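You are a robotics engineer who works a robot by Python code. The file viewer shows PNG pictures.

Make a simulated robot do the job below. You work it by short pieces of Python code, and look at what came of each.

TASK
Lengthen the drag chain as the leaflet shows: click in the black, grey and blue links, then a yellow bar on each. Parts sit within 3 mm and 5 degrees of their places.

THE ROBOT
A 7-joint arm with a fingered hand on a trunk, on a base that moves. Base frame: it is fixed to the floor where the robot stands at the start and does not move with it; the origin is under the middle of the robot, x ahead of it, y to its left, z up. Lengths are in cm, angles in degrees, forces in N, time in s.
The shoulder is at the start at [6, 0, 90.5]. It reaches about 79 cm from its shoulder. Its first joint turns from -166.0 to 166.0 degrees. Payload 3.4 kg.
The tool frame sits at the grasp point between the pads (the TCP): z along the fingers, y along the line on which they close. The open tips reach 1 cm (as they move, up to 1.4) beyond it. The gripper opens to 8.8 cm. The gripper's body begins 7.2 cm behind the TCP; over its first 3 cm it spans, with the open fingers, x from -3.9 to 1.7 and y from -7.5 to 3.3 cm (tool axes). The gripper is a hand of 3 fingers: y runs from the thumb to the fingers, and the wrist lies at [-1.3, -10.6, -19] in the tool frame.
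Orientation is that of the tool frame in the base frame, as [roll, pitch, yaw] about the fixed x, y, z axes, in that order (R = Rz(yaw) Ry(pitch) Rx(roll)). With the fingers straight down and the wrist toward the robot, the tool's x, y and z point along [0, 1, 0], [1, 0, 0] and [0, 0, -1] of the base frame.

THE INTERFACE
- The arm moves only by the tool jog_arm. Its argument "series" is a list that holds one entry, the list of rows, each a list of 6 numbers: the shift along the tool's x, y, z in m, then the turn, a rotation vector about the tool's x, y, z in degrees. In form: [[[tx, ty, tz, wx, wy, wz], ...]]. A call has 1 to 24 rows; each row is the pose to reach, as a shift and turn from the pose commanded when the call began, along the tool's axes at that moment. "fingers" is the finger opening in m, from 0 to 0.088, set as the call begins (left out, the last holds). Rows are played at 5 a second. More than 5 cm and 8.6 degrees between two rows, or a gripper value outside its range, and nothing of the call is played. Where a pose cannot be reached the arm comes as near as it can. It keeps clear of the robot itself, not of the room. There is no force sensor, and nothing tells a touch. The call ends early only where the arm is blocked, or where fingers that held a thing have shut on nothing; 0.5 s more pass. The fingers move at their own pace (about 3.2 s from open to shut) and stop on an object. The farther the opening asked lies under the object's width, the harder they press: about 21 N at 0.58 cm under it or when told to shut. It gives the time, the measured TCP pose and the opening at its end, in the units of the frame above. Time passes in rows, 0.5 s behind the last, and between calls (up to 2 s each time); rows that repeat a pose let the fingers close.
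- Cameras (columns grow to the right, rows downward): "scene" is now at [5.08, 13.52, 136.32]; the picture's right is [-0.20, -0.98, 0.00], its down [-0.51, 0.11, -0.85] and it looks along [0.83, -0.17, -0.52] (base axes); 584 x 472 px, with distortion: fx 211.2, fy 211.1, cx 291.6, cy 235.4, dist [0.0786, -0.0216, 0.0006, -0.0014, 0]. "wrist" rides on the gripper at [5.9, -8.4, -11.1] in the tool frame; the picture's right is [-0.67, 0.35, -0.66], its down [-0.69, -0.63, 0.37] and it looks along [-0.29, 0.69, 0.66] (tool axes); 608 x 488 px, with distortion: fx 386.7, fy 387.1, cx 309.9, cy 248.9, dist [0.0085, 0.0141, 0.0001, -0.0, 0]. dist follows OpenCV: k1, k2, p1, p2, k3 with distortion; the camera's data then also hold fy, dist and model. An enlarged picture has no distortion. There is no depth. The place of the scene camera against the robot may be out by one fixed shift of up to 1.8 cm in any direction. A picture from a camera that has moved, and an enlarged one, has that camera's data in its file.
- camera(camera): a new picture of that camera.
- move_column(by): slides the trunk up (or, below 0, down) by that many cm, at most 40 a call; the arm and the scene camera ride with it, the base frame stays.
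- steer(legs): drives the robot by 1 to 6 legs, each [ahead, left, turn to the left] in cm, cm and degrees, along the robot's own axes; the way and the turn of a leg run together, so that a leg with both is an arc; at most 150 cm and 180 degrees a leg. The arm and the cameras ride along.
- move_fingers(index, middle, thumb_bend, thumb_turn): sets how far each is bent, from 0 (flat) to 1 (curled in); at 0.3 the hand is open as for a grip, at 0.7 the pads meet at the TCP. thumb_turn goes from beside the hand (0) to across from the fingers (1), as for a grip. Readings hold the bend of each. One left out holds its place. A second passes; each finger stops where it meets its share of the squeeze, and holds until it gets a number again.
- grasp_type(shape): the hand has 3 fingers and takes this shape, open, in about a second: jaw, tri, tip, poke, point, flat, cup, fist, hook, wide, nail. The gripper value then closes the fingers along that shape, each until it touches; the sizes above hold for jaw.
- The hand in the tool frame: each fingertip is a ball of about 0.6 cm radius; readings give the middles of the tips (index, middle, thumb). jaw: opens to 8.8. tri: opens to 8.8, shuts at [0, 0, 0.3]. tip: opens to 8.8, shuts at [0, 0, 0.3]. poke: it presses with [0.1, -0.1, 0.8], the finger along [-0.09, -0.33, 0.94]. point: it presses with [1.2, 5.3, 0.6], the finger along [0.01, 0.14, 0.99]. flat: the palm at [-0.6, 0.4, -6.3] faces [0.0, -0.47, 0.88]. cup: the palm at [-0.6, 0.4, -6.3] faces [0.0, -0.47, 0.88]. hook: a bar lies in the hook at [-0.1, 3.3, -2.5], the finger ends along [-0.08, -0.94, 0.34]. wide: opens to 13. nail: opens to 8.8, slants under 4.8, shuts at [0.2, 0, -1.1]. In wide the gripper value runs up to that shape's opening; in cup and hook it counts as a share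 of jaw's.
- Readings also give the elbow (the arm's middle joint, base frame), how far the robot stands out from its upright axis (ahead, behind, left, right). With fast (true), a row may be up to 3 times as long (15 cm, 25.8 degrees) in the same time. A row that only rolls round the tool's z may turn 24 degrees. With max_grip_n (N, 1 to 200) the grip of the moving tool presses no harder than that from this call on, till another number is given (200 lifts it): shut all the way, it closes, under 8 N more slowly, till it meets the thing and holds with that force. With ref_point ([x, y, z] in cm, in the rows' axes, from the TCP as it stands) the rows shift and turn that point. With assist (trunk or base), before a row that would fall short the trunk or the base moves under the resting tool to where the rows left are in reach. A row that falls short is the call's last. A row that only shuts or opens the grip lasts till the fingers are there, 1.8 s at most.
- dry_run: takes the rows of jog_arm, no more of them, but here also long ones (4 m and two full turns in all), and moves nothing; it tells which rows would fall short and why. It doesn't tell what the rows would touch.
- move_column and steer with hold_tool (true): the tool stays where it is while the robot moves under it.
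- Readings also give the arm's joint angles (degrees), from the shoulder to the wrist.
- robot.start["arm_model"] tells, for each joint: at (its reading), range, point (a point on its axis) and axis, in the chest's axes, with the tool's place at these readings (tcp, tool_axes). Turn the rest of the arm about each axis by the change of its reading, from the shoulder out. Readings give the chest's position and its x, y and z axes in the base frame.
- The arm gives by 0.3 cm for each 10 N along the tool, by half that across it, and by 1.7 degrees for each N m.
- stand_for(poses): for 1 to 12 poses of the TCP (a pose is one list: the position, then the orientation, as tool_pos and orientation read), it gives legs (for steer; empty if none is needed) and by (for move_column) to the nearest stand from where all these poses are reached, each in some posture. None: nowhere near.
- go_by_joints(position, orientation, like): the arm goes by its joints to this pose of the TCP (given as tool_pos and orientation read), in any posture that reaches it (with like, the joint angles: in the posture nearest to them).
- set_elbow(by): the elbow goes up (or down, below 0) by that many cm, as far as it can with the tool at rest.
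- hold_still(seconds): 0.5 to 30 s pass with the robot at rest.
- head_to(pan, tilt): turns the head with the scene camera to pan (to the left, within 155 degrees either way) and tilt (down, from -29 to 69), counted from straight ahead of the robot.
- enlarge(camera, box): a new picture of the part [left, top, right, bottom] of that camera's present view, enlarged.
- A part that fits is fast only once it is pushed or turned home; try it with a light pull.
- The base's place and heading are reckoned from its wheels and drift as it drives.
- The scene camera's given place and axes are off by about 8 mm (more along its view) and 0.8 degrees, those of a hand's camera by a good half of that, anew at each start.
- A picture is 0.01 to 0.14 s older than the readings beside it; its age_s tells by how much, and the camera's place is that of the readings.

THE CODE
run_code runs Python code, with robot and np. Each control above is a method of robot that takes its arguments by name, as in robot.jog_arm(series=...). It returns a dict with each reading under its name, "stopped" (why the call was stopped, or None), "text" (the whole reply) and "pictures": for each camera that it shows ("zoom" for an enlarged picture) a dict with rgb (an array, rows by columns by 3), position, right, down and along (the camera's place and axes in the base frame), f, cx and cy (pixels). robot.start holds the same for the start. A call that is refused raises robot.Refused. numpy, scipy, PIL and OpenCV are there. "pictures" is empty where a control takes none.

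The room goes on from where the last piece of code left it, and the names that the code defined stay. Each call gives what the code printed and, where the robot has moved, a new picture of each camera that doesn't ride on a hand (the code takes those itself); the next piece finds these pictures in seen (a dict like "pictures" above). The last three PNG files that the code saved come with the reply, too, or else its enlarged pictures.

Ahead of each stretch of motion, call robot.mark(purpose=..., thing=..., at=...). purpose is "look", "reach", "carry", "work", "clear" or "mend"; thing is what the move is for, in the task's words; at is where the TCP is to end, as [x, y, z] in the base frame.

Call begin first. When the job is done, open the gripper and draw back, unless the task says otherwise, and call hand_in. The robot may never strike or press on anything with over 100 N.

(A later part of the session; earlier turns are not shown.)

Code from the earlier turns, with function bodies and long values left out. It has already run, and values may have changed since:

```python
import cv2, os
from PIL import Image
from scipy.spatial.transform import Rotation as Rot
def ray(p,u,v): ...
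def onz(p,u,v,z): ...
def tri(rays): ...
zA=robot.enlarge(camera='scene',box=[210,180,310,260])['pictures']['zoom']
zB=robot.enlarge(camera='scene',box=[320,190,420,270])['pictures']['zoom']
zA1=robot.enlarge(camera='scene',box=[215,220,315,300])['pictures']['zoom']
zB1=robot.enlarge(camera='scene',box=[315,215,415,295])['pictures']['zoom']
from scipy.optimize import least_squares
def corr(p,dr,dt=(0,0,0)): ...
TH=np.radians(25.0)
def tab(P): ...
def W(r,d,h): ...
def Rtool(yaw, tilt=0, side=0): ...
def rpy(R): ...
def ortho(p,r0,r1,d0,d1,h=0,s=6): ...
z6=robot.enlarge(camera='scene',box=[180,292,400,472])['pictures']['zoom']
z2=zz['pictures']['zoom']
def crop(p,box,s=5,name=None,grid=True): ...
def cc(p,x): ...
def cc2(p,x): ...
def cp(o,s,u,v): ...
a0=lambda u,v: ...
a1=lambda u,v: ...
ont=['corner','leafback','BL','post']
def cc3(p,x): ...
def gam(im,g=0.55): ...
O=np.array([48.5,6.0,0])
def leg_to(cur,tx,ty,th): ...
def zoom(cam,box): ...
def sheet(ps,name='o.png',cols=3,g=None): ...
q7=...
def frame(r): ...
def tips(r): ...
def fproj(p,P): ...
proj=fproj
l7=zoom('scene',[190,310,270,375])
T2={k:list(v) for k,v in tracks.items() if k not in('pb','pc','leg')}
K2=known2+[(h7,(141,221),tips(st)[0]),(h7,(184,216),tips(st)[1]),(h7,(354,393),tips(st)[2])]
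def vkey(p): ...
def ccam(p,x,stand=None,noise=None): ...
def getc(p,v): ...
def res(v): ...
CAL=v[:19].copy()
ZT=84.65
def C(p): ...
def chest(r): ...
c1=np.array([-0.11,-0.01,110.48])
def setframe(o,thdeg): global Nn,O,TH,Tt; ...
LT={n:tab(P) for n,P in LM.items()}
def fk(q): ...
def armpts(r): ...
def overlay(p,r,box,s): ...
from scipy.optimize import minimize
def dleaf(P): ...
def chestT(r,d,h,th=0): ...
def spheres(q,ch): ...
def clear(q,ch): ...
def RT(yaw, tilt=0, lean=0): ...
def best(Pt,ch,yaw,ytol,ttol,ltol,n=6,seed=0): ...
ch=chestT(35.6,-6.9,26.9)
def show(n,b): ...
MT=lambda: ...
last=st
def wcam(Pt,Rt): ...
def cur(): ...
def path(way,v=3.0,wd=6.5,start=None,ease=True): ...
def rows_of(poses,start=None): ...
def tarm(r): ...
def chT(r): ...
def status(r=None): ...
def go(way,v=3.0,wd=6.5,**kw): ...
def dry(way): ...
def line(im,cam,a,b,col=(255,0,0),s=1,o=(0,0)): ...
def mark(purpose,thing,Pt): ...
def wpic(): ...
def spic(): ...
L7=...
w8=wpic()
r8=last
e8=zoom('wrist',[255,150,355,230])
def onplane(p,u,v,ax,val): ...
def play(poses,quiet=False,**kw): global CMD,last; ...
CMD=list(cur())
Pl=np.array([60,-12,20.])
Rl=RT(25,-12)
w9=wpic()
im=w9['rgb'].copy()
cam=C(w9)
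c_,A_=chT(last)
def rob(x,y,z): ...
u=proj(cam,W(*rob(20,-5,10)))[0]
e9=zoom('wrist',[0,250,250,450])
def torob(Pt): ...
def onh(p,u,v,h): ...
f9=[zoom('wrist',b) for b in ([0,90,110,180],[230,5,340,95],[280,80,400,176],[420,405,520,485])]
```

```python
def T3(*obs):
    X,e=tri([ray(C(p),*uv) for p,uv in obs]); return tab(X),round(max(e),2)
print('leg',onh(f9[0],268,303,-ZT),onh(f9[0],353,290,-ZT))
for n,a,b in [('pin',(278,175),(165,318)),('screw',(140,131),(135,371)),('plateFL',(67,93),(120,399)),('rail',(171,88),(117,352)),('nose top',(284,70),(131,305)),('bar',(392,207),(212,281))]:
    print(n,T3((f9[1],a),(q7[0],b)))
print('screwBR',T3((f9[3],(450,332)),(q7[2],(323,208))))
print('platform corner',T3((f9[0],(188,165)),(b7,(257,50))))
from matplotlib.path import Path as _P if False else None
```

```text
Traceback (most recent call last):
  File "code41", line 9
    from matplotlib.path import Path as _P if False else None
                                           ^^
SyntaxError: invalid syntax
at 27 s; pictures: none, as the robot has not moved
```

```python
def T3(*obs):
    X,e=tri([ray(C(p),*uv) for p,uv in obs]); return tab(X),round(max(e),2)
print('leg',onh(f9[0],268,303,-ZT),onh(f9[0],353,290,-ZT))
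for n,a,b in [('pin',(278,175),(165,318)),('screw',(140,131),(135,371)),('plateFL',(67,93),(120,399)),('rail',(171,88),(117,352)),('nose top',(284,70),(131,305)),('bar',(392,207),(212,281))]:
    print(n,T3((f9[1],a),(q7[0],b)))
print('screwBR',T3((f9[3],(450,332)),(q7[2],(323,208))))
def sdbox(p,x0,x1,y0,y1,r):
    c=np.array([x0+x1,y0+y1])/2; h=np.array([x1-x0,y1-y0])/2-r; d=np.abs(p-c)-h
    return np.linalg.norm(np.maximum(d,0),axis=-1)+np.minimum(d.max(-1),0)-r
LEG=np.array([[3.2,3.6],[7.2,3.6],[7.2,7.6],[6.6,15],[6.6,25],[-14.8,3.9],[-18.8,3.9]])
CHN=np.array([[35.2,11.4],[35.2,16.2],[37,11],[39.5,11],[45,11],[55,11],[66,11]])
LEF=np.array([[r_,23.] for r_ in range(20,62,2)])
def gaps(b):
    r,d,th=b; A=Rot.from_euler('z',90+th,degrees=True).as_matrix()[:2,:2]; f=lambda P:(P-[r,d])@A
    col=np.array([[-12,-8],[-15.5,-11.5],[-24.5,-11.5],[-12,8],[-15.5,11.5]])@A.T+[r,d]
    return np.array([sdbox(f(LEG),-25,25.8,-23.7,23.7,7).min(),sdbox(f(CHN),-13,17,-9.2,19.2,1.5).min(),sdbox(f(LEF),-13,17,-9.2,19.2,1.5).min(),-col[:,1].max()])
for m in (1,1.5,2):
  for th in (0,35,45,50,55):
    s=minimize(lambda x:-x[1],[35,-8],method='SLSQP',constraints=[dict(type='ineq',fun=lambda x:gaps([x[0],x[1],th])-m)])
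    print(m,th,s.x,'shoulder',s.x+6.05*np.array([-np.sin(np.radians(th)),np.cos(np.radians(th))]),gaps([*s.x,th]))
```

```text
leg [  7.44   5.01 -84.65] [  7.46   8.86 -84.65]
pin (array([37.08, 11.43,  2.6 ]), 0.24)
screw (array([35.13,  9.87,  1.11]), 0.3)
plateFL (array([34.06,  8.85,  0.7 ]), 0.33)
rail (array([34.49, 10.83,  1.49]), 0.23)
nose top (array([35.49, 11.99,  3.41]), 0.16)
bar (array([39.33, 11.44,  4.89]), 0.25)
screwBR (array([91.31, 17.51,  1.48]), 0.23)
1 0 [35. -7.] shoulder [35.   -0.95] [ 4.1  1.  13.  19. ]
1 35 [37.08 -8.11] shoulder [33.61 -3.16] [ 1.    1.   12.51 13.35]
1 45 [36.84 -4.66] shoulder [32.56 -0.38] [1.   1.   9.78 7.49]
1 50 [36.58 -3.08] shoulder [31.95  0.81] [1.   1.   8.72 4.23]
1 55 [36.18 -1.74] shoulder [31.22  1.73] [1.   1.   8.04 1.21]
1.5 0 [35.  -7.5] shoulder [35.   -1.45] [ 4.1  1.5 13.5 19.5]
1.5 35 [37.21 -8.66] shoulder [33.74 -3.7 ] [ 1.5   1.5  13.06 13.9 ]
1.5 45 [36.84 -5.37] shoulder [32.56 -1.09] [ 1.5   1.5  10.48  8.2 ]
1.5 50 [36.64 -3.78] shoulder [32.01  0.11] [1.5  1.5  9.42 4.93]
1.5 55 [36.3  -2.43] shoulder [31.35  1.04] [1.5  1.5  8.74 1.9 ]
2 0 [35. -8.] shoulder [35.   -1.95] [ 4.1  2.  14.  20. ]
2 35 [37.36 -9.19] shoulder [33.89 -4.23] [ 2.    2.   13.59 14.43]
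2 45 [36.84 -6.08] shoulder [32.56 -1.8 ] [ 2.    2.   11.19  8.91]
2 50 [36.71 -4.48] shoulder [32.07 -0.6 ] [ 2.    2.   10.12  5.64]
2 55 [36.42 -3.13] shoulder [31.47  0.34] [2.   2.   9.43 2.6 ]
at 27 s; pictures: none, as the robot has not moved
```

```python
BS=np.array([36.25,-2.1,55.])
def Rz(a): return Rot.from_euler('z',a,degrees=True).as_matrix()
def refresh(r):
    global last,CMD
    last=r; CMD=list(cur())
def basepose(r=None):
    r=r or last; x,y,h=r['robot x, y, heading']; t=tab(np.array([x,y,0])); return np.array([t[0],t[1],h-np.degrees(TH)])
Pg=np.array([34,52,38.]); Rg=RT(-55,5)
mark('reach','black link',Pg-[0,7,0])
refresh(robot.move_column(by=1.2)); print(last['trunk travel left (down, up)'],last['chest position'])
b=basepose(); Q=Rz(b[2]-BS[2])
Pn=Q@(Pg-[BS[0],BS[1],0])+[b[0],b[1],0]; print(b,Pn)
go([(Pn,Q@Rg)],v=3.5,wd=7.5)
wa=wpic(); ra=last
Image.fromarray(wa['rgb']).save('a.png')
```

```text
[-59.0, 0.0] [36.94, -40.4, 111.71]
[ 35.67 -30.89  -0.58] [79.02  1.55 38.  ]
t 33.2 stop None TCP [78.94  1.4  38.04] err [-0.09 -0.14  0.04] rot err [ 0.06 -0.13 -0.1 ] gap 8.77
  q [65.2, 22.3, 27.9, 64.8, -49.9, 80.5, 71.4] elbow [ 46.66 -18.29  49.94] wrist [67.1   4.54 56.1 ] leaf clear 33.48 chest [ 35.63 -31.    26.97] trunk [-59.0, 0.0]
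at 33 s; pictures: scene, a.png
```

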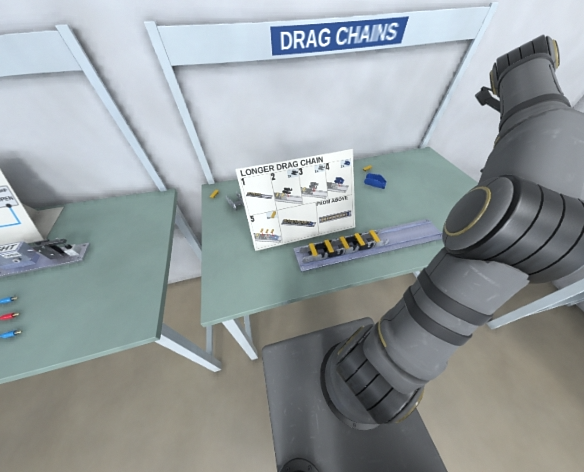

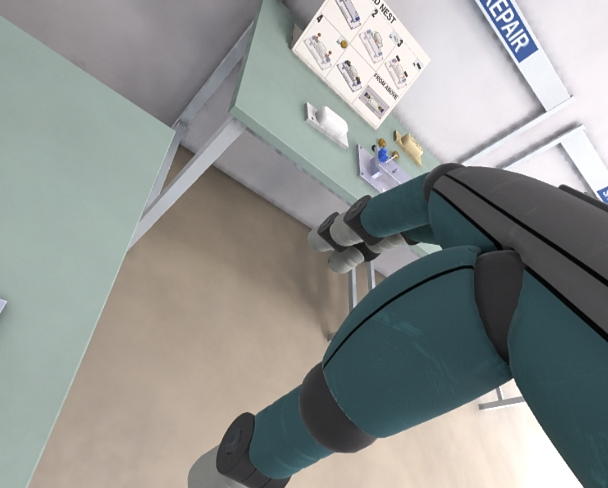

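```python
def drive_check(lg,b):
    out=[]
    for t in np.linspace(0,1,21):
        a=np.radians(lg[2]*t); V=np.eye(2) if abs(a)<1e-5 else np.array([[np.sin(a),-(1-np.cos(a))],[1-np.cos(a),np.sin(a)]])/a
        d=Rz(90+b[2])[:2,:2]@V@np.array(lg[:2])*t; out.append(gaps([b[0]+d[0],b[1]+d[1],b[2]+lg[2]*t]))
    return np.min(out,0)
def legT(tb,b=None):
    b=basepose() if b is None else b; return leg_to([b[0],b[1],b[2]+90],tb[0],tb[1],tb[2]+90)
lg=legT([36.5,-9,55]); g=drive_check(lg,basepose()); print(lg,g)
assert g.min()>4
refresh(robot.steer(legs=[lg])); print(last['text'])
refresh(robot.head_to(pan=-75,tilt=56)); print(basepose()); status()
wb=wpic(); rb=last
Image.fromarray(wb['rgb']).save('a.png')
```

```text
[19.85316099335952, -11.18203868054772, 55.58401419201928] [ 5.43  6.51 15.3   8.47]
time: 36.1
tool_pos: [106.38, -7.86, 122.63]
orientation: [174.9, -0.1, 58.6]
finger_gap: 8.77
shape: jaw
bend: [0.3, 0.3, 0.3, 0.97]
fingertips: [[0.48, 4.87, 0.2], [-0.91, 5.02, 0.33], [0.02, -5.11, 0.08]]
joint angles: [65.0, 22.5, 27.7, 64.6, -50.0, 80.8, 71.8]
elbow: [71.11, -21.26, 134.57]
trunk travel left (down, up): [-58.9, 0.1]
robot x, y, heading: [57.8, -31.54, 79.2]
stands out: [44.2, 27.2, 26.6, 48.7]
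chest position: [57.8, -31.73, 111.55]
chest axes: [[0.1915, 0.9815, 0.0006], [-0.9815, 0.1915, 0.0], [-0.0001, -0.0006, 1.0]]
head pan, tilt: [-15.0, 51.9]
[36.63 -8.41 53.72]
t 37.8 stop None TCP [36.08 45.64 37.97] err [0. 0. 0.] rot err [0. 0. 0.] gap 8.77
  q [65.0, 22.5, 27.7, 64.6, -50.0, 80.8, 71.8] elbow [32.92  7.99 49.83] wrist [26.37 37.93 55.98] leaf clear 14.78 chest [36.79 -8.48 26.9 ] trunk [-58.9, 0.1]
at 38 s; pictures: scene, a.png
```

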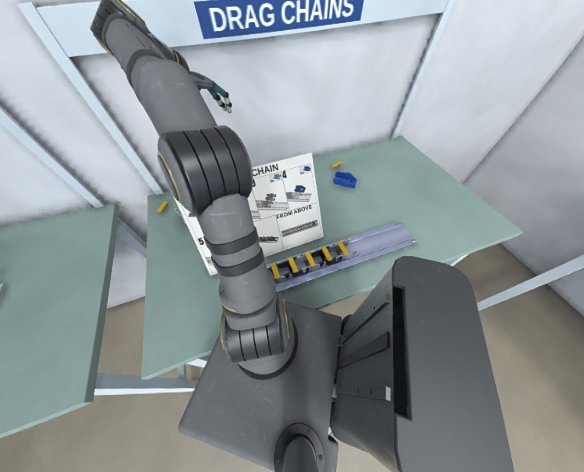

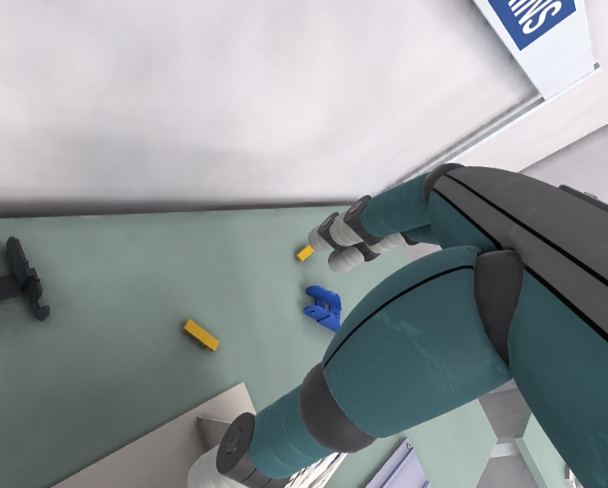

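```python
def zat(cam,Pt,wpx=None,ref=None):
    ref=ref or (spic() if cam=='scene' else wpic()); u,v=proj(C(ref),W(*Pt))[0]; Hh,Ww=ref['rgb'].shape[:2]
    wpx=wpx or 100; hpx=wpx*Hh/Ww; l=np.clip(u-wpx/2,0,Ww-wpx); t=np.clip(v-hpx/2,0,Hh-hpx)
    return zoom(cam,[l,t,l+wpx,t+hpx])
def tile(p,Pt,half=50,s=3,label=''):
    u,v=proj(C(p),W(*Pt))[0]; M=np.array([[1/s,0,u-half],[0,1/s,v-half]])
    im=cv2.warpAffine(np.ascontiguousarray(p['rgb']),M,(2*half*s,2*half*s),flags=cv2.INTER_CUBIC|cv2.WARP_INVERSE_MAP)
    c=half*s
    for a in (-1,1): cv2.line(im,(c+5*a,c),(c+12*a,c),(255,0,0),1); cv2.line(im,(c,c+5*a),(c,c+12*a),(255,0,0),1)
    cv2.putText(im,label,(4,14),0,0.5,(255,0,0),1); return im,(p,u-half,v-half,s)
def tiles(names,cam='scene',cols=6):
    ref=spic() if cam=='scene' else wpic(); out=[];info={}
    for n in names:
        im,i=tile(zat(cam,LT[n],97,ref),LT[n],label=n); out.append(im); info[n]=i
    while len(out)%cols and len(out)>cols: out.append(np.zeros_like(out[0]))
    Image.fromarray(np.vstack([np.hstack(out[i:i+cols]) for i in range(0,len(out),cols)])).save('t.png'); return info
print(T3((q7[1],(305,285)),(L7[4],(322,391))))
LT['bar5']=T3((q7[1],(305,282)),(L7[4],(322,386)))[0]
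sb=seen['scene']
ti=tiles(['corner','BL','leafR','leafTR','screwFR','screwBR'])
zb=[zoom('wrist',b) for b in ([0,225,130,329],[150,295,250,375],[270,235,395,335],[150,370,290,482])]+[zoom('scene',[270,230,410,343]),zoom('scene',[130,320,240,409])]
sheet(zb,'a.png',g=0.8)
```

```text
(array([65.13, 10.87,  4.41]), 0.12)
at 38 s; pictures: t.png, a.png
```

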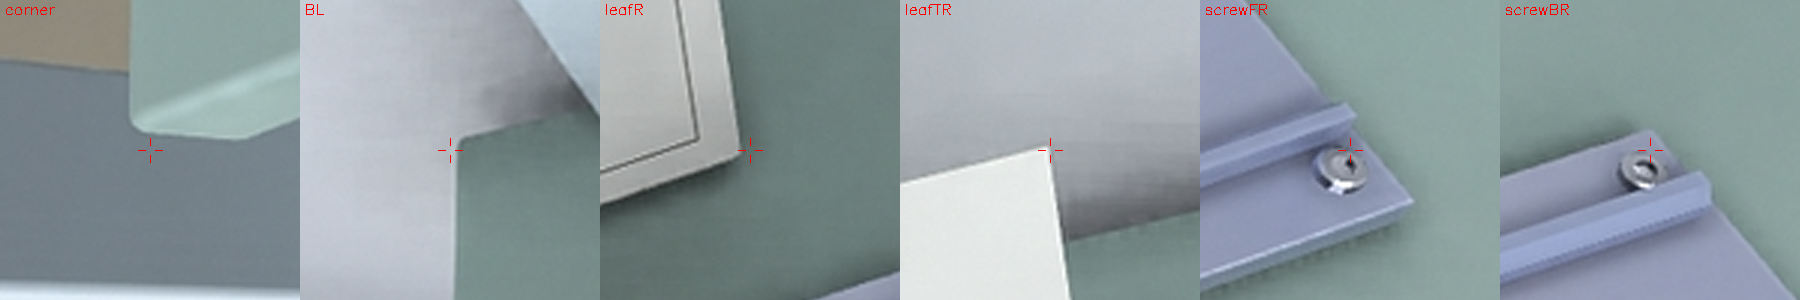

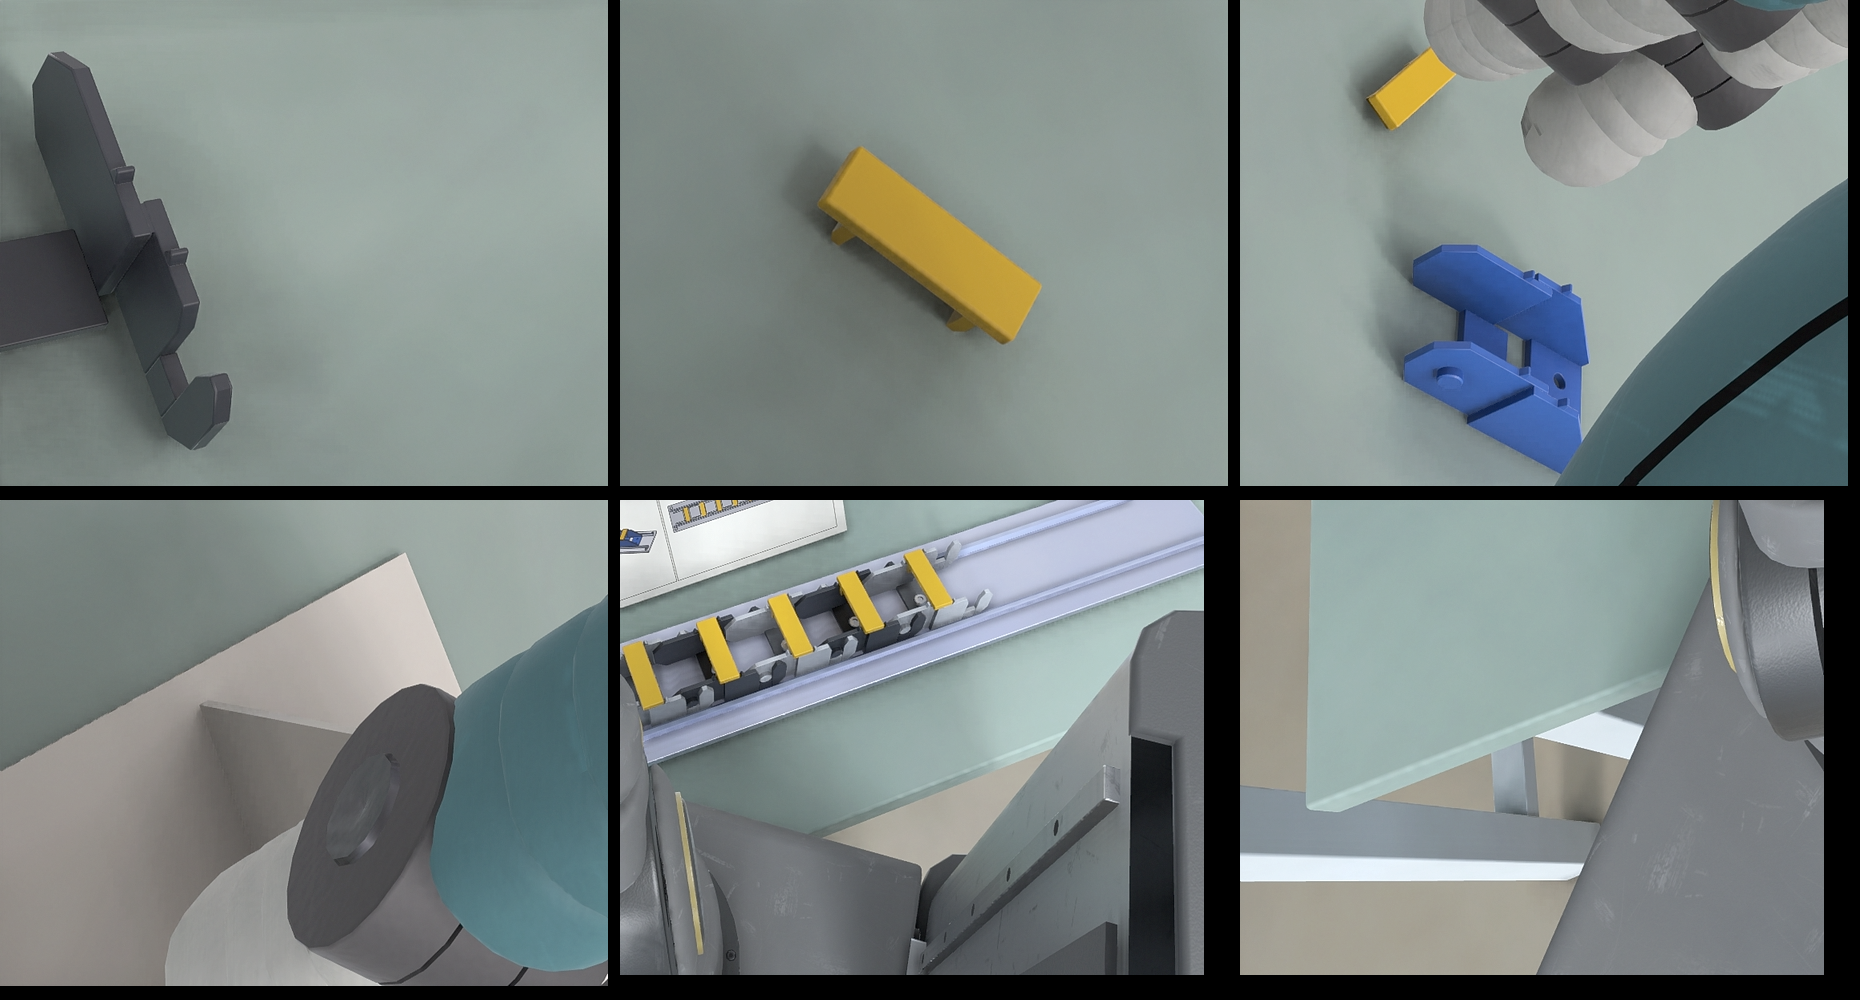

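```python
def tp(info,n,u,v): p,u0,v0,s=info[n]; return p,(u0+u/s,v0+v/s)
def localize(obs,apply=True):
    o0,t0=O.copy(),np.degrees(TH); Cs=[C(p) for n,(p,uv) in obs]
    def res(x):
        setframe(o0+[x[0],x[1],0],t0+x[2]); return np.concatenate([proj(c,W(*(LT[n] if isinstance(n,str) else n)))[0]-uv for c,(n,(p,uv)) in zip(Cs,obs)])
    s=least_squares(res,np.zeros(3)); r=res(s.x); print('shift',s.x,'res',r.round(1))
    if not apply: setframe(o0,t0)
    else: refresh(last)
    return s.x
obsb=[(n,tp(ti,n,*uv)) for n,uv in dict(corner=(138,123),BL=(159,141),leafR=(141,153),leafTR=(148,146),screwFR=(144,162),screwBR=(146,168)).items()]
localize(obsb); print(basepose(),gaps(basepose()))
c_,A_=chT(last)
for z in (120,123,126): print(z,[torob(onh(zb[4],*q,z-ZT))[:2] for q in [(510,158),(525,130),(555,110)]],[torob(onh(sb,*q,z-ZT))[:2] for q in [(455,266),(472,285),(399,455)]])
c_,A_=np.zeros(3),np.eye(3)
for z in (30,60,85,123): print(z,[(onz(C(z2),*q,z)-c1)[:2] for q in [(400,92),(420,76),(378,315),(430,350),(478,350),(510,300),(520,358),(560,385)]])
c_,A_=chT(last)
print('platform',[torob(onh(zb[4],*q,10.5))[:2] for q in [(85,308),(295,363),(302,400)]],[torob(onh(zb[5],*q,10.5))[:2] for q in [(470,90),(297,473)]])
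print('leg',onh(zb[5],326,378,-ZT))
```

```text
shift [ 0.26  0.41 -0.36] res [-2.5  0.8 -0.2 -1.4  1.3 -0.6  0.1  1.2  1.3 -0.8  1.2 -3.4]
[36.95 -8.59 54.08] [ 5.44  5.96 14.78  8.37]
120 [array([-13.58, -11.96]), array([-14.14, -13.37]), array([-15.28, -14.61])] [array([-22.85, -14.84]), array([-24.66, -12.13]), array([-14.01,   9.33])]
123 [array([-12.5 , -10.11]), array([-13.01, -11.38]), array([-14.04, -12.5 ])] [array([-20.88, -12.71]), array([-22.52, -10.26]), array([-12.89,   9.13])]
126 [array([-11.43,  -8.26]), array([-11.88,  -9.39]), array([-12.8 , -10.39])] [array([-18.91, -10.58]), array([-20.37,  -8.39]), array([-11.77,   8.93])]
30 [array([-19.29, -30.67]), array([-23.18, -35.06]), array([-20.02,  13.4 ]), array([-30.08,  17.47]), array([-38.71,  15.9 ]), array([-44.13,   6.44]), array([-46.28,  15.84]), array([-53.45,  18.88])]
60 [array([-15.54, -20.45]), array([-18.44, -23.73]), array([-16.08,  12.43]), array([-23.59,  15.46]), array([-30.02,  14.29]), array([-34.07,   7.24]), array([-35.67,  14.25]), array([-41.01,  16.51])]
85 [array([-12.41, -11.93]), array([-14.48, -14.28]), array([-12.79,  11.61]), array([-18.17,  13.79]), array([-22.78,  12.95]), array([-25.68,   7.9 ]), array([-26.83,  12.92]), array([-30.65,  14.54])]
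123 [array([-7.65,  1.01]), array([-8.47,  0.08]), array([-7.8 , 10.38]), array([-9.94, 11.24]), array([-11.77,  10.91]), array([-12.93,   8.9 ]), array([-13.38,  10.9 ]), array([-14.9 ,  11.54])]
platform [array([ 2.98, -9.6 ]), array([-10.13,  -9.75]), array([-10.83,  -7.75])] [array([17.11,  1.96]), array([17.42, 15.86])]
leg [-18.6    3.91 -84.65]
at 38 s; pictures: none, as the robot has not moved
```

```python
zc=zoom('scene',[320,295,380,344]); zd=zoom('scene',[310,420,374,472])
sheet([zc,zd,z2],'a.png',g=0.55)
for z in (60,70,80,85,90): print(z,[torob(onh(zb[4],*q,z-ZT))[:2] for q in [(303,379),(315,361),(343,354)]],[(onz(C(z2),*q,z)-c1)[:2] for q in [(400,92),(420,76)]])
```

```text
60 [array([-15.95, -19.13]), array([-16.85, -21.13]), array([-19.43, -22.53])] [array([-15.54, -20.45]), array([-18.44, -23.73])]
70 [array([-14.46, -16.23]), array([-15.27, -18.01]), array([-17.56, -19.26])] [array([-14.29, -17.04]), array([-16.86, -19.95])]
80 [array([-12.97, -13.34]), array([-13.68, -14.9 ]), array([-15.69, -15.99])] [array([-13.03, -13.64]), array([-15.27, -16.17])]
85 [array([-12.23, -11.89]), array([-12.89, -13.34]), array([-14.76, -14.36])] [array([-12.41, -11.93]), array([-14.48, -14.28])]
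90 [array([-11.49, -10.44]), array([-12.1 , -11.79]), array([-13.83, -12.72])] [array([-11.78, -10.23]), array([-13.69, -12.39])]
at 38 s; pictures: a.png
```

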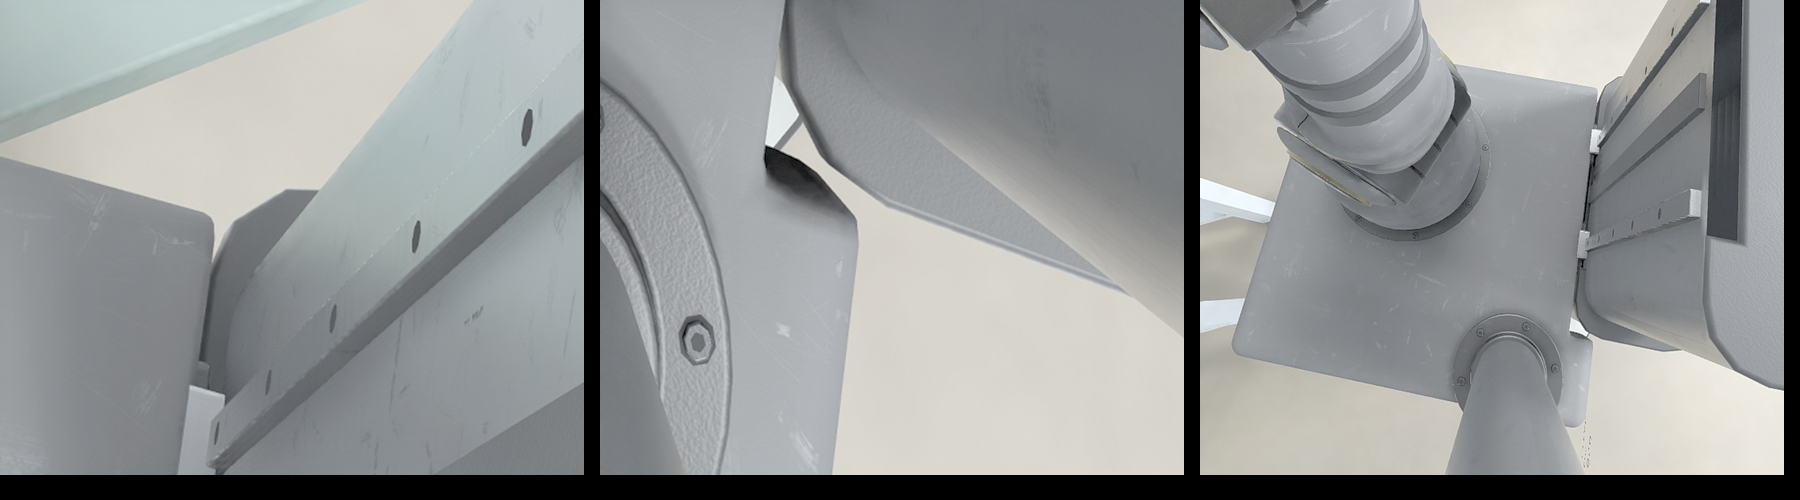

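```python
for p in L7+f9+[w8,e8,w9,e9]: p['stand']=1
for p in zb+[wb,sb]+[i[0] for i in ti.values()]: p['stand']=2
def add(n,*obs): T2.setdefault(n,[]); T2[n]+=list(obs)
def addbar(k,p,pts):
    for nm,uv in zip(('FL','FR','NL','NR'),pts):
        if uv: add(f'bar{k}{nm}',(p,uv))
addbar(5,L7[4],[(395,163),(437,193),(268,355),(319,386)]); addbar(4,L7[4],[(215,31),(261,63),(71,220),(123,253)])
addbar(5,q7[1],[(215,197),(243,192),(275,286),(305,280)]); addbar(4,q7[1],[(94,223),(124,218),(148,314),(179,308)])
addbar(3,f9[2],[(506,333),(532,398),(343,376),(372,449)]); addbar(2,f9[2],[(396,76),(423,140),(224,98),(252,170)])
addbar(3,q7[0],[(404,147),(431,142),(448,228),(475,222)]); addbar(2,q7[0],[(292,172),(321,167),(332,254),(360,248)]); addbar(1,q7[0],[None,None,(212,281),(242,275)])
addbar(2,L7[5],[(226,172),(265,202),(75,312),(121,342)]); addbar(3,L7[5],[(387,292),(423,319),(259,436),(301,464)]); addbar(1,f9[1],[None,None,(392,208),(425,292)])
add('pin3',(f9[2],(231,322)),(q7[0],(397,265)),(L7[5],(175,396))); add('pin5',(L7[4],(168,309)),(q7[1],(215,326)))
add('pin',(f9[1],(278,175))); add('screwFL',(f9[1],(140,131))); add('plateFL',(f9[1],(67,93))); add('screwBR',(f9[3],(450,332)))
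add('leg3',(f9[0],(268,303)),(l7,(493,349))); add('corner',(e8,(283,325))); add('cornerb',(e8,(222,376)))
for n,o in obsb: add(n,o)
K3=[(p,uv,P) for p,uv,P in K2 if p.get('cam')!='w']+[(zb[2],(345,122),tips(rb)[1])]
def runBA(x0,ns):
    names=[n for n in T2 if len(T2[n])>1]; views=sorted({vkey(p) for n in names for p,uv in T2[n]}); nv=len(views); o=18+3*ns
    X0=np.array([tri([ray(C(p),*uv) for p,uv in T2[n]])[0] for n in names])
    pics={id(p):p for n in names for p,uv in T2[n]}
    ob={k:([i for i,n in enumerate(names) for p,uv in T2[n] if id(p)==k],np.array([uv for n in names for p,uv in T2[n] if id(p)==k],float)) for k in pics}
    def getc(p,v,st=True):
        k=views.index(vkey(p)); s=p.get('stand',0)
        return ccam(p,v,v[15+3*s:18+3*s] if s and st else None,v[o+6*k:o+6+6*k] if (st or p.get('cam')!='w') else None)
    def res(v):
        X=v[o+6*nv:].reshape(-1,3);out=[]
        for k,p in pics.items(): out.append(((proj(getc(p,v),X[ob[k][0]])-ob[k][1])/(0.7 if p['f']<500 else 1.5)).ravel())
        out.append([(P[2]-v[9])/0.2 for n,P in zip(names,X) if n in ont]+[P[2]/0.1 for n,P in zip(names,X) if n[:3]=='leg'])
        for pre,sg in (('bar',0.02),('screw',0.03),('pin',0.02),('plate',0.03)):
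            zz_=np.array([P[2] for n,P in zip(names,X) if n.startswith(pre)]); out.append((zz_-zz_.mean())/sg)
        for p,uv,P in K3: out.append((proj(getc(p,v,False),P)[0]-np.array(uv))/4)
        N=v[o:o+6*nv].reshape(-1,6)
        return np.r_[np.concatenate(out),v[:3]/0.8,v[3:6]/0.9,v[6:9]/0.8,v[10:13]/0.5,v[13:16]/0.5,v[16:18]/FS,v[18:o],(N[:,:3]/0.08).ravel(),(N[:,3:]/0.06).ravel()]
    sol=least_squares(res,np.r_[x0,np.zeros(o-len(x0)+6*nv),X0.ravel()],loss='soft_l1',f_scale=2.5,max_nfev=15); v=sol.x
    sd=np.sqrt(np.diag(np.linalg.inv(sol.jac.T@sol.jac))); print(v[:o],sol.cost); print('sd',sd[:o])
    return v[:o],dict(zip(names,v[o+6*nv:].reshape(-1,3))),dict(zip(views,v[o:o+6*nv].reshape(-1,6))),lambda p:getc(p,v)
_cc=ccam
def ccam(p,x,stand=None,noise=None):
    q=_cc(p,x,stand,noise); k=1+x[17 if p.get('cam')=='w' else 16]/100; q['f']=p['f']*k; q['fy']=p.get('fy',p['f'])*k; return q
CAL=np.r_[CAL[:16],0,0,CAL[16:19]]
for FS in (0.02,1.0):
    out=runBA(CAL,2)
    if FS==0.02: out0=out
for n in out0[1]:
    e=[np.linalg.norm(proj(out0[3](p),out0[1][n])[0]-uv) for p,uv in T2[n]]
    if max(e)>2.5: print(n,np.round(e,1))
print(np.array(list(out0[2].values())))
```

```text
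Traceback (most recent call last):
  File "code48", line 43, in <module>
    out=runBA(CAL,2)
  File "code48", line 35, in runBA
    sol=least_squares(res,np.r_[x0,np.zeros(o-len(x0)+6*nv),X0.ravel()],loss='soft_l1',f_scale=2.5,max_nfev=15); v=sol.x
  File "code48", line 32, in res
    for p,uv,P in K3: out.append((proj(getc(p,v,False),P)[0]-np.array(uv))/4)
                                       ~~~~^^^^^^^^^^^
  File "code48", line 24, in getc
    k=views.index(vkey(p)); s=p.get('stand',0)
ValueError: ('w', np.float64(101.0), np.float64(2.0), np.float64(133.0)) is not in list
at 38 s; pictures: none, as the robot has not moved
```

```python
add('bluepin',(zb[2],(209,381)),(q7[3],(212,325)))
for FS in (0.02,1.0):
    out=runBA(CAL,2)
    if FS==0.02: out0=out
for n in out0[1]:
    e=[np.linalg.norm(proj(out0[3](p),out0[1][n])[0]-uv) for p,uv in T2[n]]
    if max(e)>2.5: print(n,np.round(e,1))
print(np.array(list(out0[2].values())))
```

```text
[ 1.07 -0.38 -0.07 -0.89  0.51  2.36 -0.42  0.44  0.39 84.2  -0.23  0.48  0.24  0.3  -0.17  1.31 -0.    0.   -0.51  0.06  0.14 -0.12 -0.11  0.25] 451.6307674944258
sd [0.13 0.1  0.11 0.1  0.22 0.22 0.19 0.16 0.28 0.32 0.13 0.14 0.12 0.06 0.06 0.18 0.02 0.02 0.17 0.19 0.12 0.23 0.25 0.16]
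[ 1.08 -0.38 -0.07 -0.89  0.51  2.37 -0.42  0.44  0.38 84.2  -0.22  0.47  0.24  0.3  -0.17  1.23 -0.02  0.22 -0.51  0.06  0.14 -0.13 -0.11  0.24] 450.6733658568564
sd [0.13 0.1  0.11 0.1  0.22 0.31 0.19 0.16 0.28 0.32 0.13 0.14 0.12 0.07 0.06 0.33 0.39 0.52 0.17 0.19 0.12 0.23 0.25 0.16]
corner [3.9 4.9 0.1 1.  1.  2.6 5.4]
cornerb [1.8 3.6 0.3 1.3 1.7 0.1]
c2 [3.5 3.  1.2]
leafback [1.9 2.  2.6]
leafL [1.7 0.7 0.8 0.4 0.6 0.7 3.7]
BL [1.9 3.  0.6 4.4]
leafR [2.9 3.2 1.5 2.4 1. ]
post [2.7 1.5 1.8]
blue [1.4 2.8]
plateBL [1.3 2.3 0.4 1.6 5.9]
plateFL [1.3 1.6 1.8 1.  6.3 6.1]
pin [2.7 4.  1.6 0.5 2.4 1.3]
screwFL [ 3.9  3.2  0.4  0.8  7.8 10.6]
leafTR [1.  1.3 2.9 3.3 0.6]
screwBL [0.6 1.9 2.8]
screwBR [3.8 4.6 1.9 3.8]
screwFR [4.9 4.4 2.4]
bar5FL [1.2 2.7]
bar5FR [1.4 3.2]
bar5NL [1.  2.5]
bar2FL [1.  2.5 1.1]
bar2NR [3.3 2.  2.1]
bar1NL [3.1 1. ]
bar1NR [6.4 1.2]
pin3 [1.2 3.2 1.2]
pin5 [1.5 3.9]
leg3 [1.9 5.4]
[[ 0.07  0.01  0.06  0.01  0.04 -0.01]
 [ 0.03  0.04  0.07 -0.03  0.02 -0.  ]
 [ 0.01 -0.05  0.01  0.01  0.01  0.01]
 [-0.02  0.13 -0.05  0.06 -0.05 -0.04]
 [ 0.02 -0.05 -0.08 -0.01 -0.    0.01]
 [ 0.07 -0.11 -0.1   0.    0.   -0.03]
 [-0.07 -0.02  0.09 -0.03 -0.02  0.08]
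 [-0.03 -0.04 -0.12  0.04 -0.06  0.02]
 [-0.13 -0.2  -0.13  0.05 -0.09  0.06]
 [-0.05  0.18 -0.01 -0.09 -0.05 -0.  ]
 [-0.52 -0.03  0.13 -0.04 -0.01 -0.16]
 [-0.01 -0.21  0.12  0.08  0.02  0.03]
 [-0.04 -0.03  0.01  0.01 -0.01  0.02]]
at 38 s; pictures: none, as the robot has not moved
```

```python
CAL,LM,_,GC=out0; CAL=CAL.copy(); ZT=float(CAL[9])
d=(LM['screwFR']+LM['screwBR']-LM['screwFL']-LM['screwBL']); th0=np.degrees(np.arctan2(d[1],d[0]))+90; O0=LM['corner']*[1,1,0]
setframe(O0,th0); LT={n:tab(P) for n,P in LM.items()}
for n in LT: print(n,LT[n],end='; ')
def totab(q):
    q=dict(q); q['position']=tab(q['position'])
    for a in ('right','down','along'): q[a]=MT().T@q[a]
    return q
V={k:totab(GC(p)) for k,p in dict(q0=q7[0],q1=q7[1],q3=q7[3],q4=q7[4],L4=L7[4],L5=L7[5],f1=f9[1],f2=f9[2],zA=zA,zA1=zA1,zb0=zb[0],zb1=zb[1],zb2=zb[2],zb3=zb[3],zB=zB,zB1=zB1).items()}
def standframe(s):
    Q=Rz(-s[2]); c=np.array([37.1,-40.3,0]); setframe(c+Q@(O0-c-np.array([s[0],s[1],0])),th0-s[2]); refresh(last)
standframe(CAL[21:24]); print('\n',basepose())
def rect(q,o,a,b,na,nb,s=80,grid=True,lab=(0,0),g=0.8):
    aa,bb=np.meshgrid(np.arange(0,na*s)/s,np.arange(nb*s,0,-1)/s); P=np.array(o)+aa[...,None]*np.array(a)+bb[...,None]*np.array(b)
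    uv=proj(q,P.reshape(-1,3)).reshape(aa.shape+(2,)).astype(np.float32); im=gam(cv2.remap(np.ascontiguousarray(q['rgb']),uv[...,0],uv[...,1],cv2.INTER_CUBIC),g).copy()
    if grid:
        for i in range(int(na)+1):
            for j in range(int(nb)+1): cv2.circle(im,(int(i*s),int((nb-j)*s)),2,(255,0,0),-1)
            cv2.putText(im,str(i+lab[0]),(int(i*s)+2,int(nb*s)-4),0,0.4,(255,0,0))
        for j in range(1,int(nb)+1): cv2.putText(im,str(j+lab[1]),(4,int((nb-j)*s)+12),0,0.4,(255,0,0))
    return im
dp=LT['pin3'][1]
a=rect(V['f2'],(43,dp,0),(1,0,0),(0,0,1),11,6,lab=(43,0)); b=rect(V['q1'],(61,dp,0),(1,0,0),(0,0,1),11,6,lab=(61,0))
c=rect(V['f1'],(34,dp,0),(1,0,0),(0,0,1),11,6,lab=(34,0)); d=rect(V['L4'],(60,10.5,LT['bar5FL'][2]-0.4),(1,0,0),(0,1,0),11,6,lab=(60,10.5))
Image.fromarray(np.vstack([np.hstack([a,b]),np.hstack([c,d])])).save('a.png')
print(proj(C(wb),tips(rb)))
```

```text
corner [ 0.    0.   -0.39]; cornerb [-0.   -0.15 -3.05]; c2 [-12.81  -0.7    0.52]; leafback [18.6  40.69  0.76]; leafL [19.74 22.43  0.19]; BL [-0.06 73.06 -1.92]; leafR [62.96 23.43 -0.06]; post [ 6.6  72.28 -1.67]; blue [85.17 41.65  0.92]; b3 [-33.75 -49.6   13.56]; b4 [-32.75 -42.45  13.98]; plateBL [34.43 19.44  0.5 ]; plateFL [34.3   8.82  0.6 ]; pin [37.39 11.19  2.77]; screwFL [35.3   9.99  0.76]; leafTR [62.13 38.17 27.08]; leafTL [19.67 38.22 26.31]; screwBL [35.75 18.47  0.65]; screwBR [92.97 18.48  0.67]; screwFR [93.16  9.98  0.61]; leg [-15.09   4.1  -86.92]; leg2 [  3.4    3.91 -86.96]; bar5FL [64.03 16.09  5.31]; bar5FR [65.5  16.09  5.31]; bar5NL [63.86 10.72  5.31]; bar5NR [65.42 10.77  5.31]; bar4FL [57.94 16.11  5.31]; bar4FR [59.43 16.12  5.31]; bar4NL [57.82 10.78  5.31]; bar4NR [59.32 10.8   5.31]; bar3FL [51.9  16.18  5.31]; bar3FR [53.38 16.15  5.3 ]; bar3NL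 [51.83 10.85  5.31]; bar3NR [53.36 10.84  5.3 ]; bar2FL [45.86 16.22  5.3 ]; bar2FR [47.34 16.18  5.3 ]; bar2NL [45.8  10.87  5.3 ]; bar2NR [47.29 10.86  5.29]; bar1NL [39.81 10.97  5.3 ]; bar1NR [41.47 10.89  5.3 ]; pin3 [49.51 11.07  2.79]; pin5 [61.8  10.9   2.78]; leg3 [  7.58   4.05 -85.09]; bluepin [80.02 46.65  2.76]; 
 [37.26 -8.75 54.06]
[[321.02 239.96]
 [340.29 260.04]
 [213.36 486.52]]
at 38 s; pictures: a.png
```

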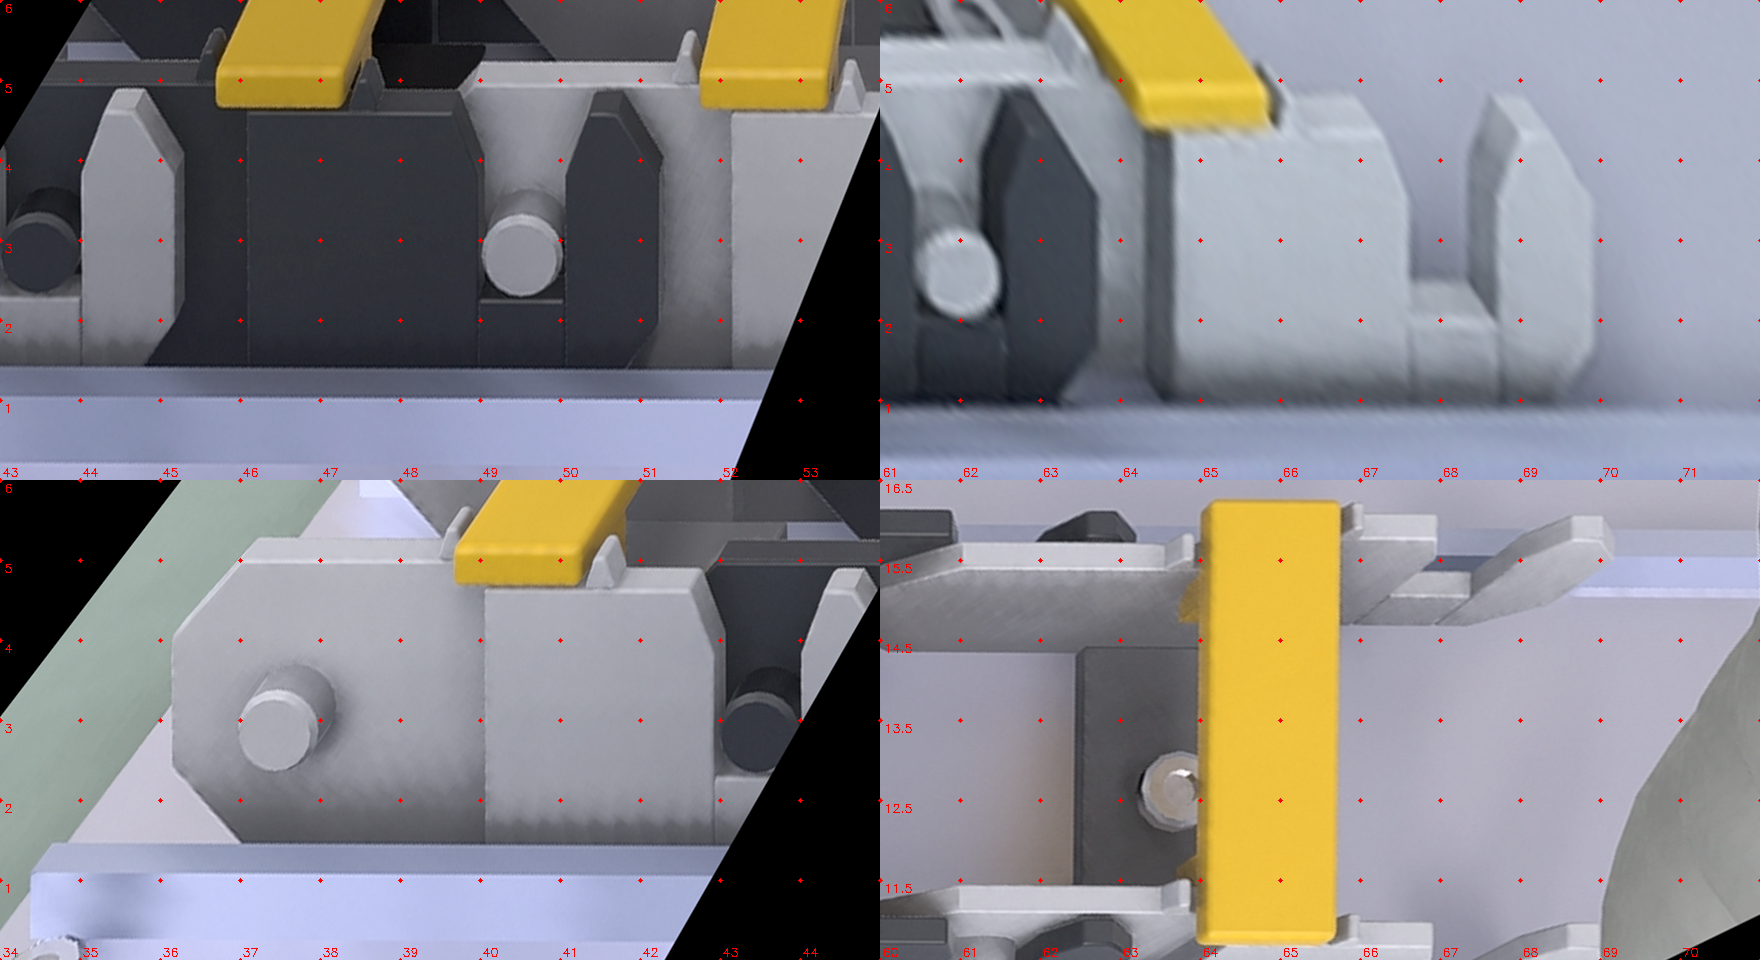

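```python
_ls=least_squares
def least_squares2(f,x0,**kw):
    s=_ls(f,x0,method='lm',max_nfev=8*len(x0)); print('lm cost',s.cost)
    return s
least_squares=least_squares2
FS=0.02
try: out0=runBA(CAL,2)
finally: least_squares=_ls
for n in out0[1]:
    e=[np.linalg.norm(proj(out0[3](p),out0[1][n])[0]-uv) for p,uv in T2[n]]
    if max(e)>2.5: print(n,np.round(e,1))
for k,v_ in out0[2].items(): print(k[0],np.array(k[1:]),v_)
CAL,LM,_,GC=out0; CAL=CAL.copy(); ZT=float(CAL[9])
d=(LM['screwFR']+LM['screwBR']-LM['screwFL']-LM['screwBL']); th0=np.degrees(np.arctan2(d[1],d[0]))+90; O0=LM['corner']*[1,1,0]
setframe(O0,th0); LT={n:tab(P) for n,P in LM.items()}
for n in LT: print(n,LT[n],end='; ')
V={k:totab(GC(p)) for k,p in dict(q0=q7[0],q1=q7[1],q3=q7[3],q4=q7[4],L4=L7[4],L5=L7[5],f1=f9[1],f2=f9[2],zA=zA,zA1=zA1,zb0=zb[0],zb1=zb[1],zb2=zb[2],zb3=zb[3],zB=zB,zB1=zB1).items()}
standframe(CAL[21:24]); print('\n',basepose())
```

```text
lm cost 85.21371300828264
[ 1.07 -0.58 -0.09 -0.72  0.45  2.17 -0.39  0.42  0.01 84.76  0.12  0.25  0.05  0.32 -0.08  1.07  0.    0.   -0.8   0.83  0.7  -0.74  0.44  0.96] 85.21371300828264
sd [0.08 0.09 0.1  0.09 0.18 0.19 0.16 0.14 0.24 0.18 0.11 0.1  0.11 0.05 0.05 0.14 0.02 0.02 0.13 0.14 0.09 0.18 0.19 0.13]
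bar5FR [1.6 2.7]
bar1NR [3.1 1.4]
pin3 [1.7 2.  2.9]
s [ -5.   9. 150.] [ 0.08  0.08  0.08  0.01  0.05 -0.04]
s [ -4.  23. 151.] [ 0.    0.04  0.01 -0.05  0.01  0.01]
s [ -1.   5. 157.] [ 0.01 -0.05  0.02  0.01  0.01  0.01]
s [  5.  14. 136.] [-0.04  0.01  0.02 -0.   -0.04  0.01]
s [  5.  14. 156.] [ 0.   -0.02 -0.02 -0.01 -0.    0.01]
s [ 34. -27. 153.] [ 0.02 -0.08 -0.09  0.05 -0.02 -0.01]
s [ 50. -34. 153.] [ 0.02  0.    0.01 -0.01  0.01  0.02]
w [ 31. -10. 119.] [-0.   -0.05 -0.   -0.    0.    0.02]
w [ 31. -10. 139.] [-0.06 -0.01 -0.14  0.01 -0.05 -0.01]
w [ 57. -55. 117.] [-0.04  0.13  0.04 -0.07  0.01 -0.01]
w [ 62. -76.  90.] [-0.04 -0.01  0.05 -0.02 -0.   -0.02]
w [ 69. -37. 139.] [ 0.01 -0.09  0.06  0.06  0.02  0.02]
w [101.   2. 133.] [-0.02 -0.01  0.    0.   -0.    0.01]
corner [ 0.    0.   -0.01]; cornerb [ 0.02 -0.09 -2.64]; c2 [-12.11   0.43  -0.59]; leafback [19.36 41.48  0.11]; leafL [19.62 21.98  0.68]; BL [ 0.13 69.77 -0.12]; leafR [61.72 22.92  0.62]; post [ 6.46 69.09  0.01]; blue [86.15 42.06  0.26]; b3 [-33.42 -48.43  13.09]; b4 [-32.36 -41.33  13.48]; plateBL [33.95 19.01  0.89]; plateFL [33.98  8.63  0.91]; pin [36.94 11.18  2.75]; screwFL [34.96  9.7   1.23]; leafTR [61.02 37.42 26.98]; leafTL [19.25 36.79 26.72]; screwBL [35.02 17.92  1.23]; screwBR [91.01 17.98  1.23]; screwFR [90.94  9.65  1.23]; leg [-14.98   3.93 -84.77]; leg2 [  3.24   3.87 -84.73]; bar5FL [63.29 16.44  5.  ]; bar5FR [64.74 16.45  5.  ]; bar5NL [63.15 11.1   5.  ]; bar5NR [64.7  11.15  5.  ]; bar4FL [57.23 16.42  5.  ]; bar4FR [58.71 16.44  5.  ]; bar4NL [57.15 11.12  5.  ]; bar4NR [58.64 11.15  5.  ]; bar3FL [51.2  16.48  5.01]; bar3FR [52.68 16.45  5.  ]; bar3NL [51.18 11.17  5.01]; bar3NR [52.7  11.16  4.99]; bar2FL [45.18 16.48  5.  ]; bar2FR [46.66 16.45  5.  ]; bar2NL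 [45.16 11.15  5.01]; bar2NR [46.65 11.15  4.99]; bar1NL [39.16 11.25  5.  ]; bar1NR [40.79 11.21  4.99]; pin3 [48.88 11.24  2.74]; pin5 [61.01 11.19  2.75]; leg3 [  6.99   3.93 -84.75]; bluepin [79.45 47.32  2.02]; 
 [36.88 -8.56 54.25]
at 38 s; pictures: none, as the robot has not moved
```

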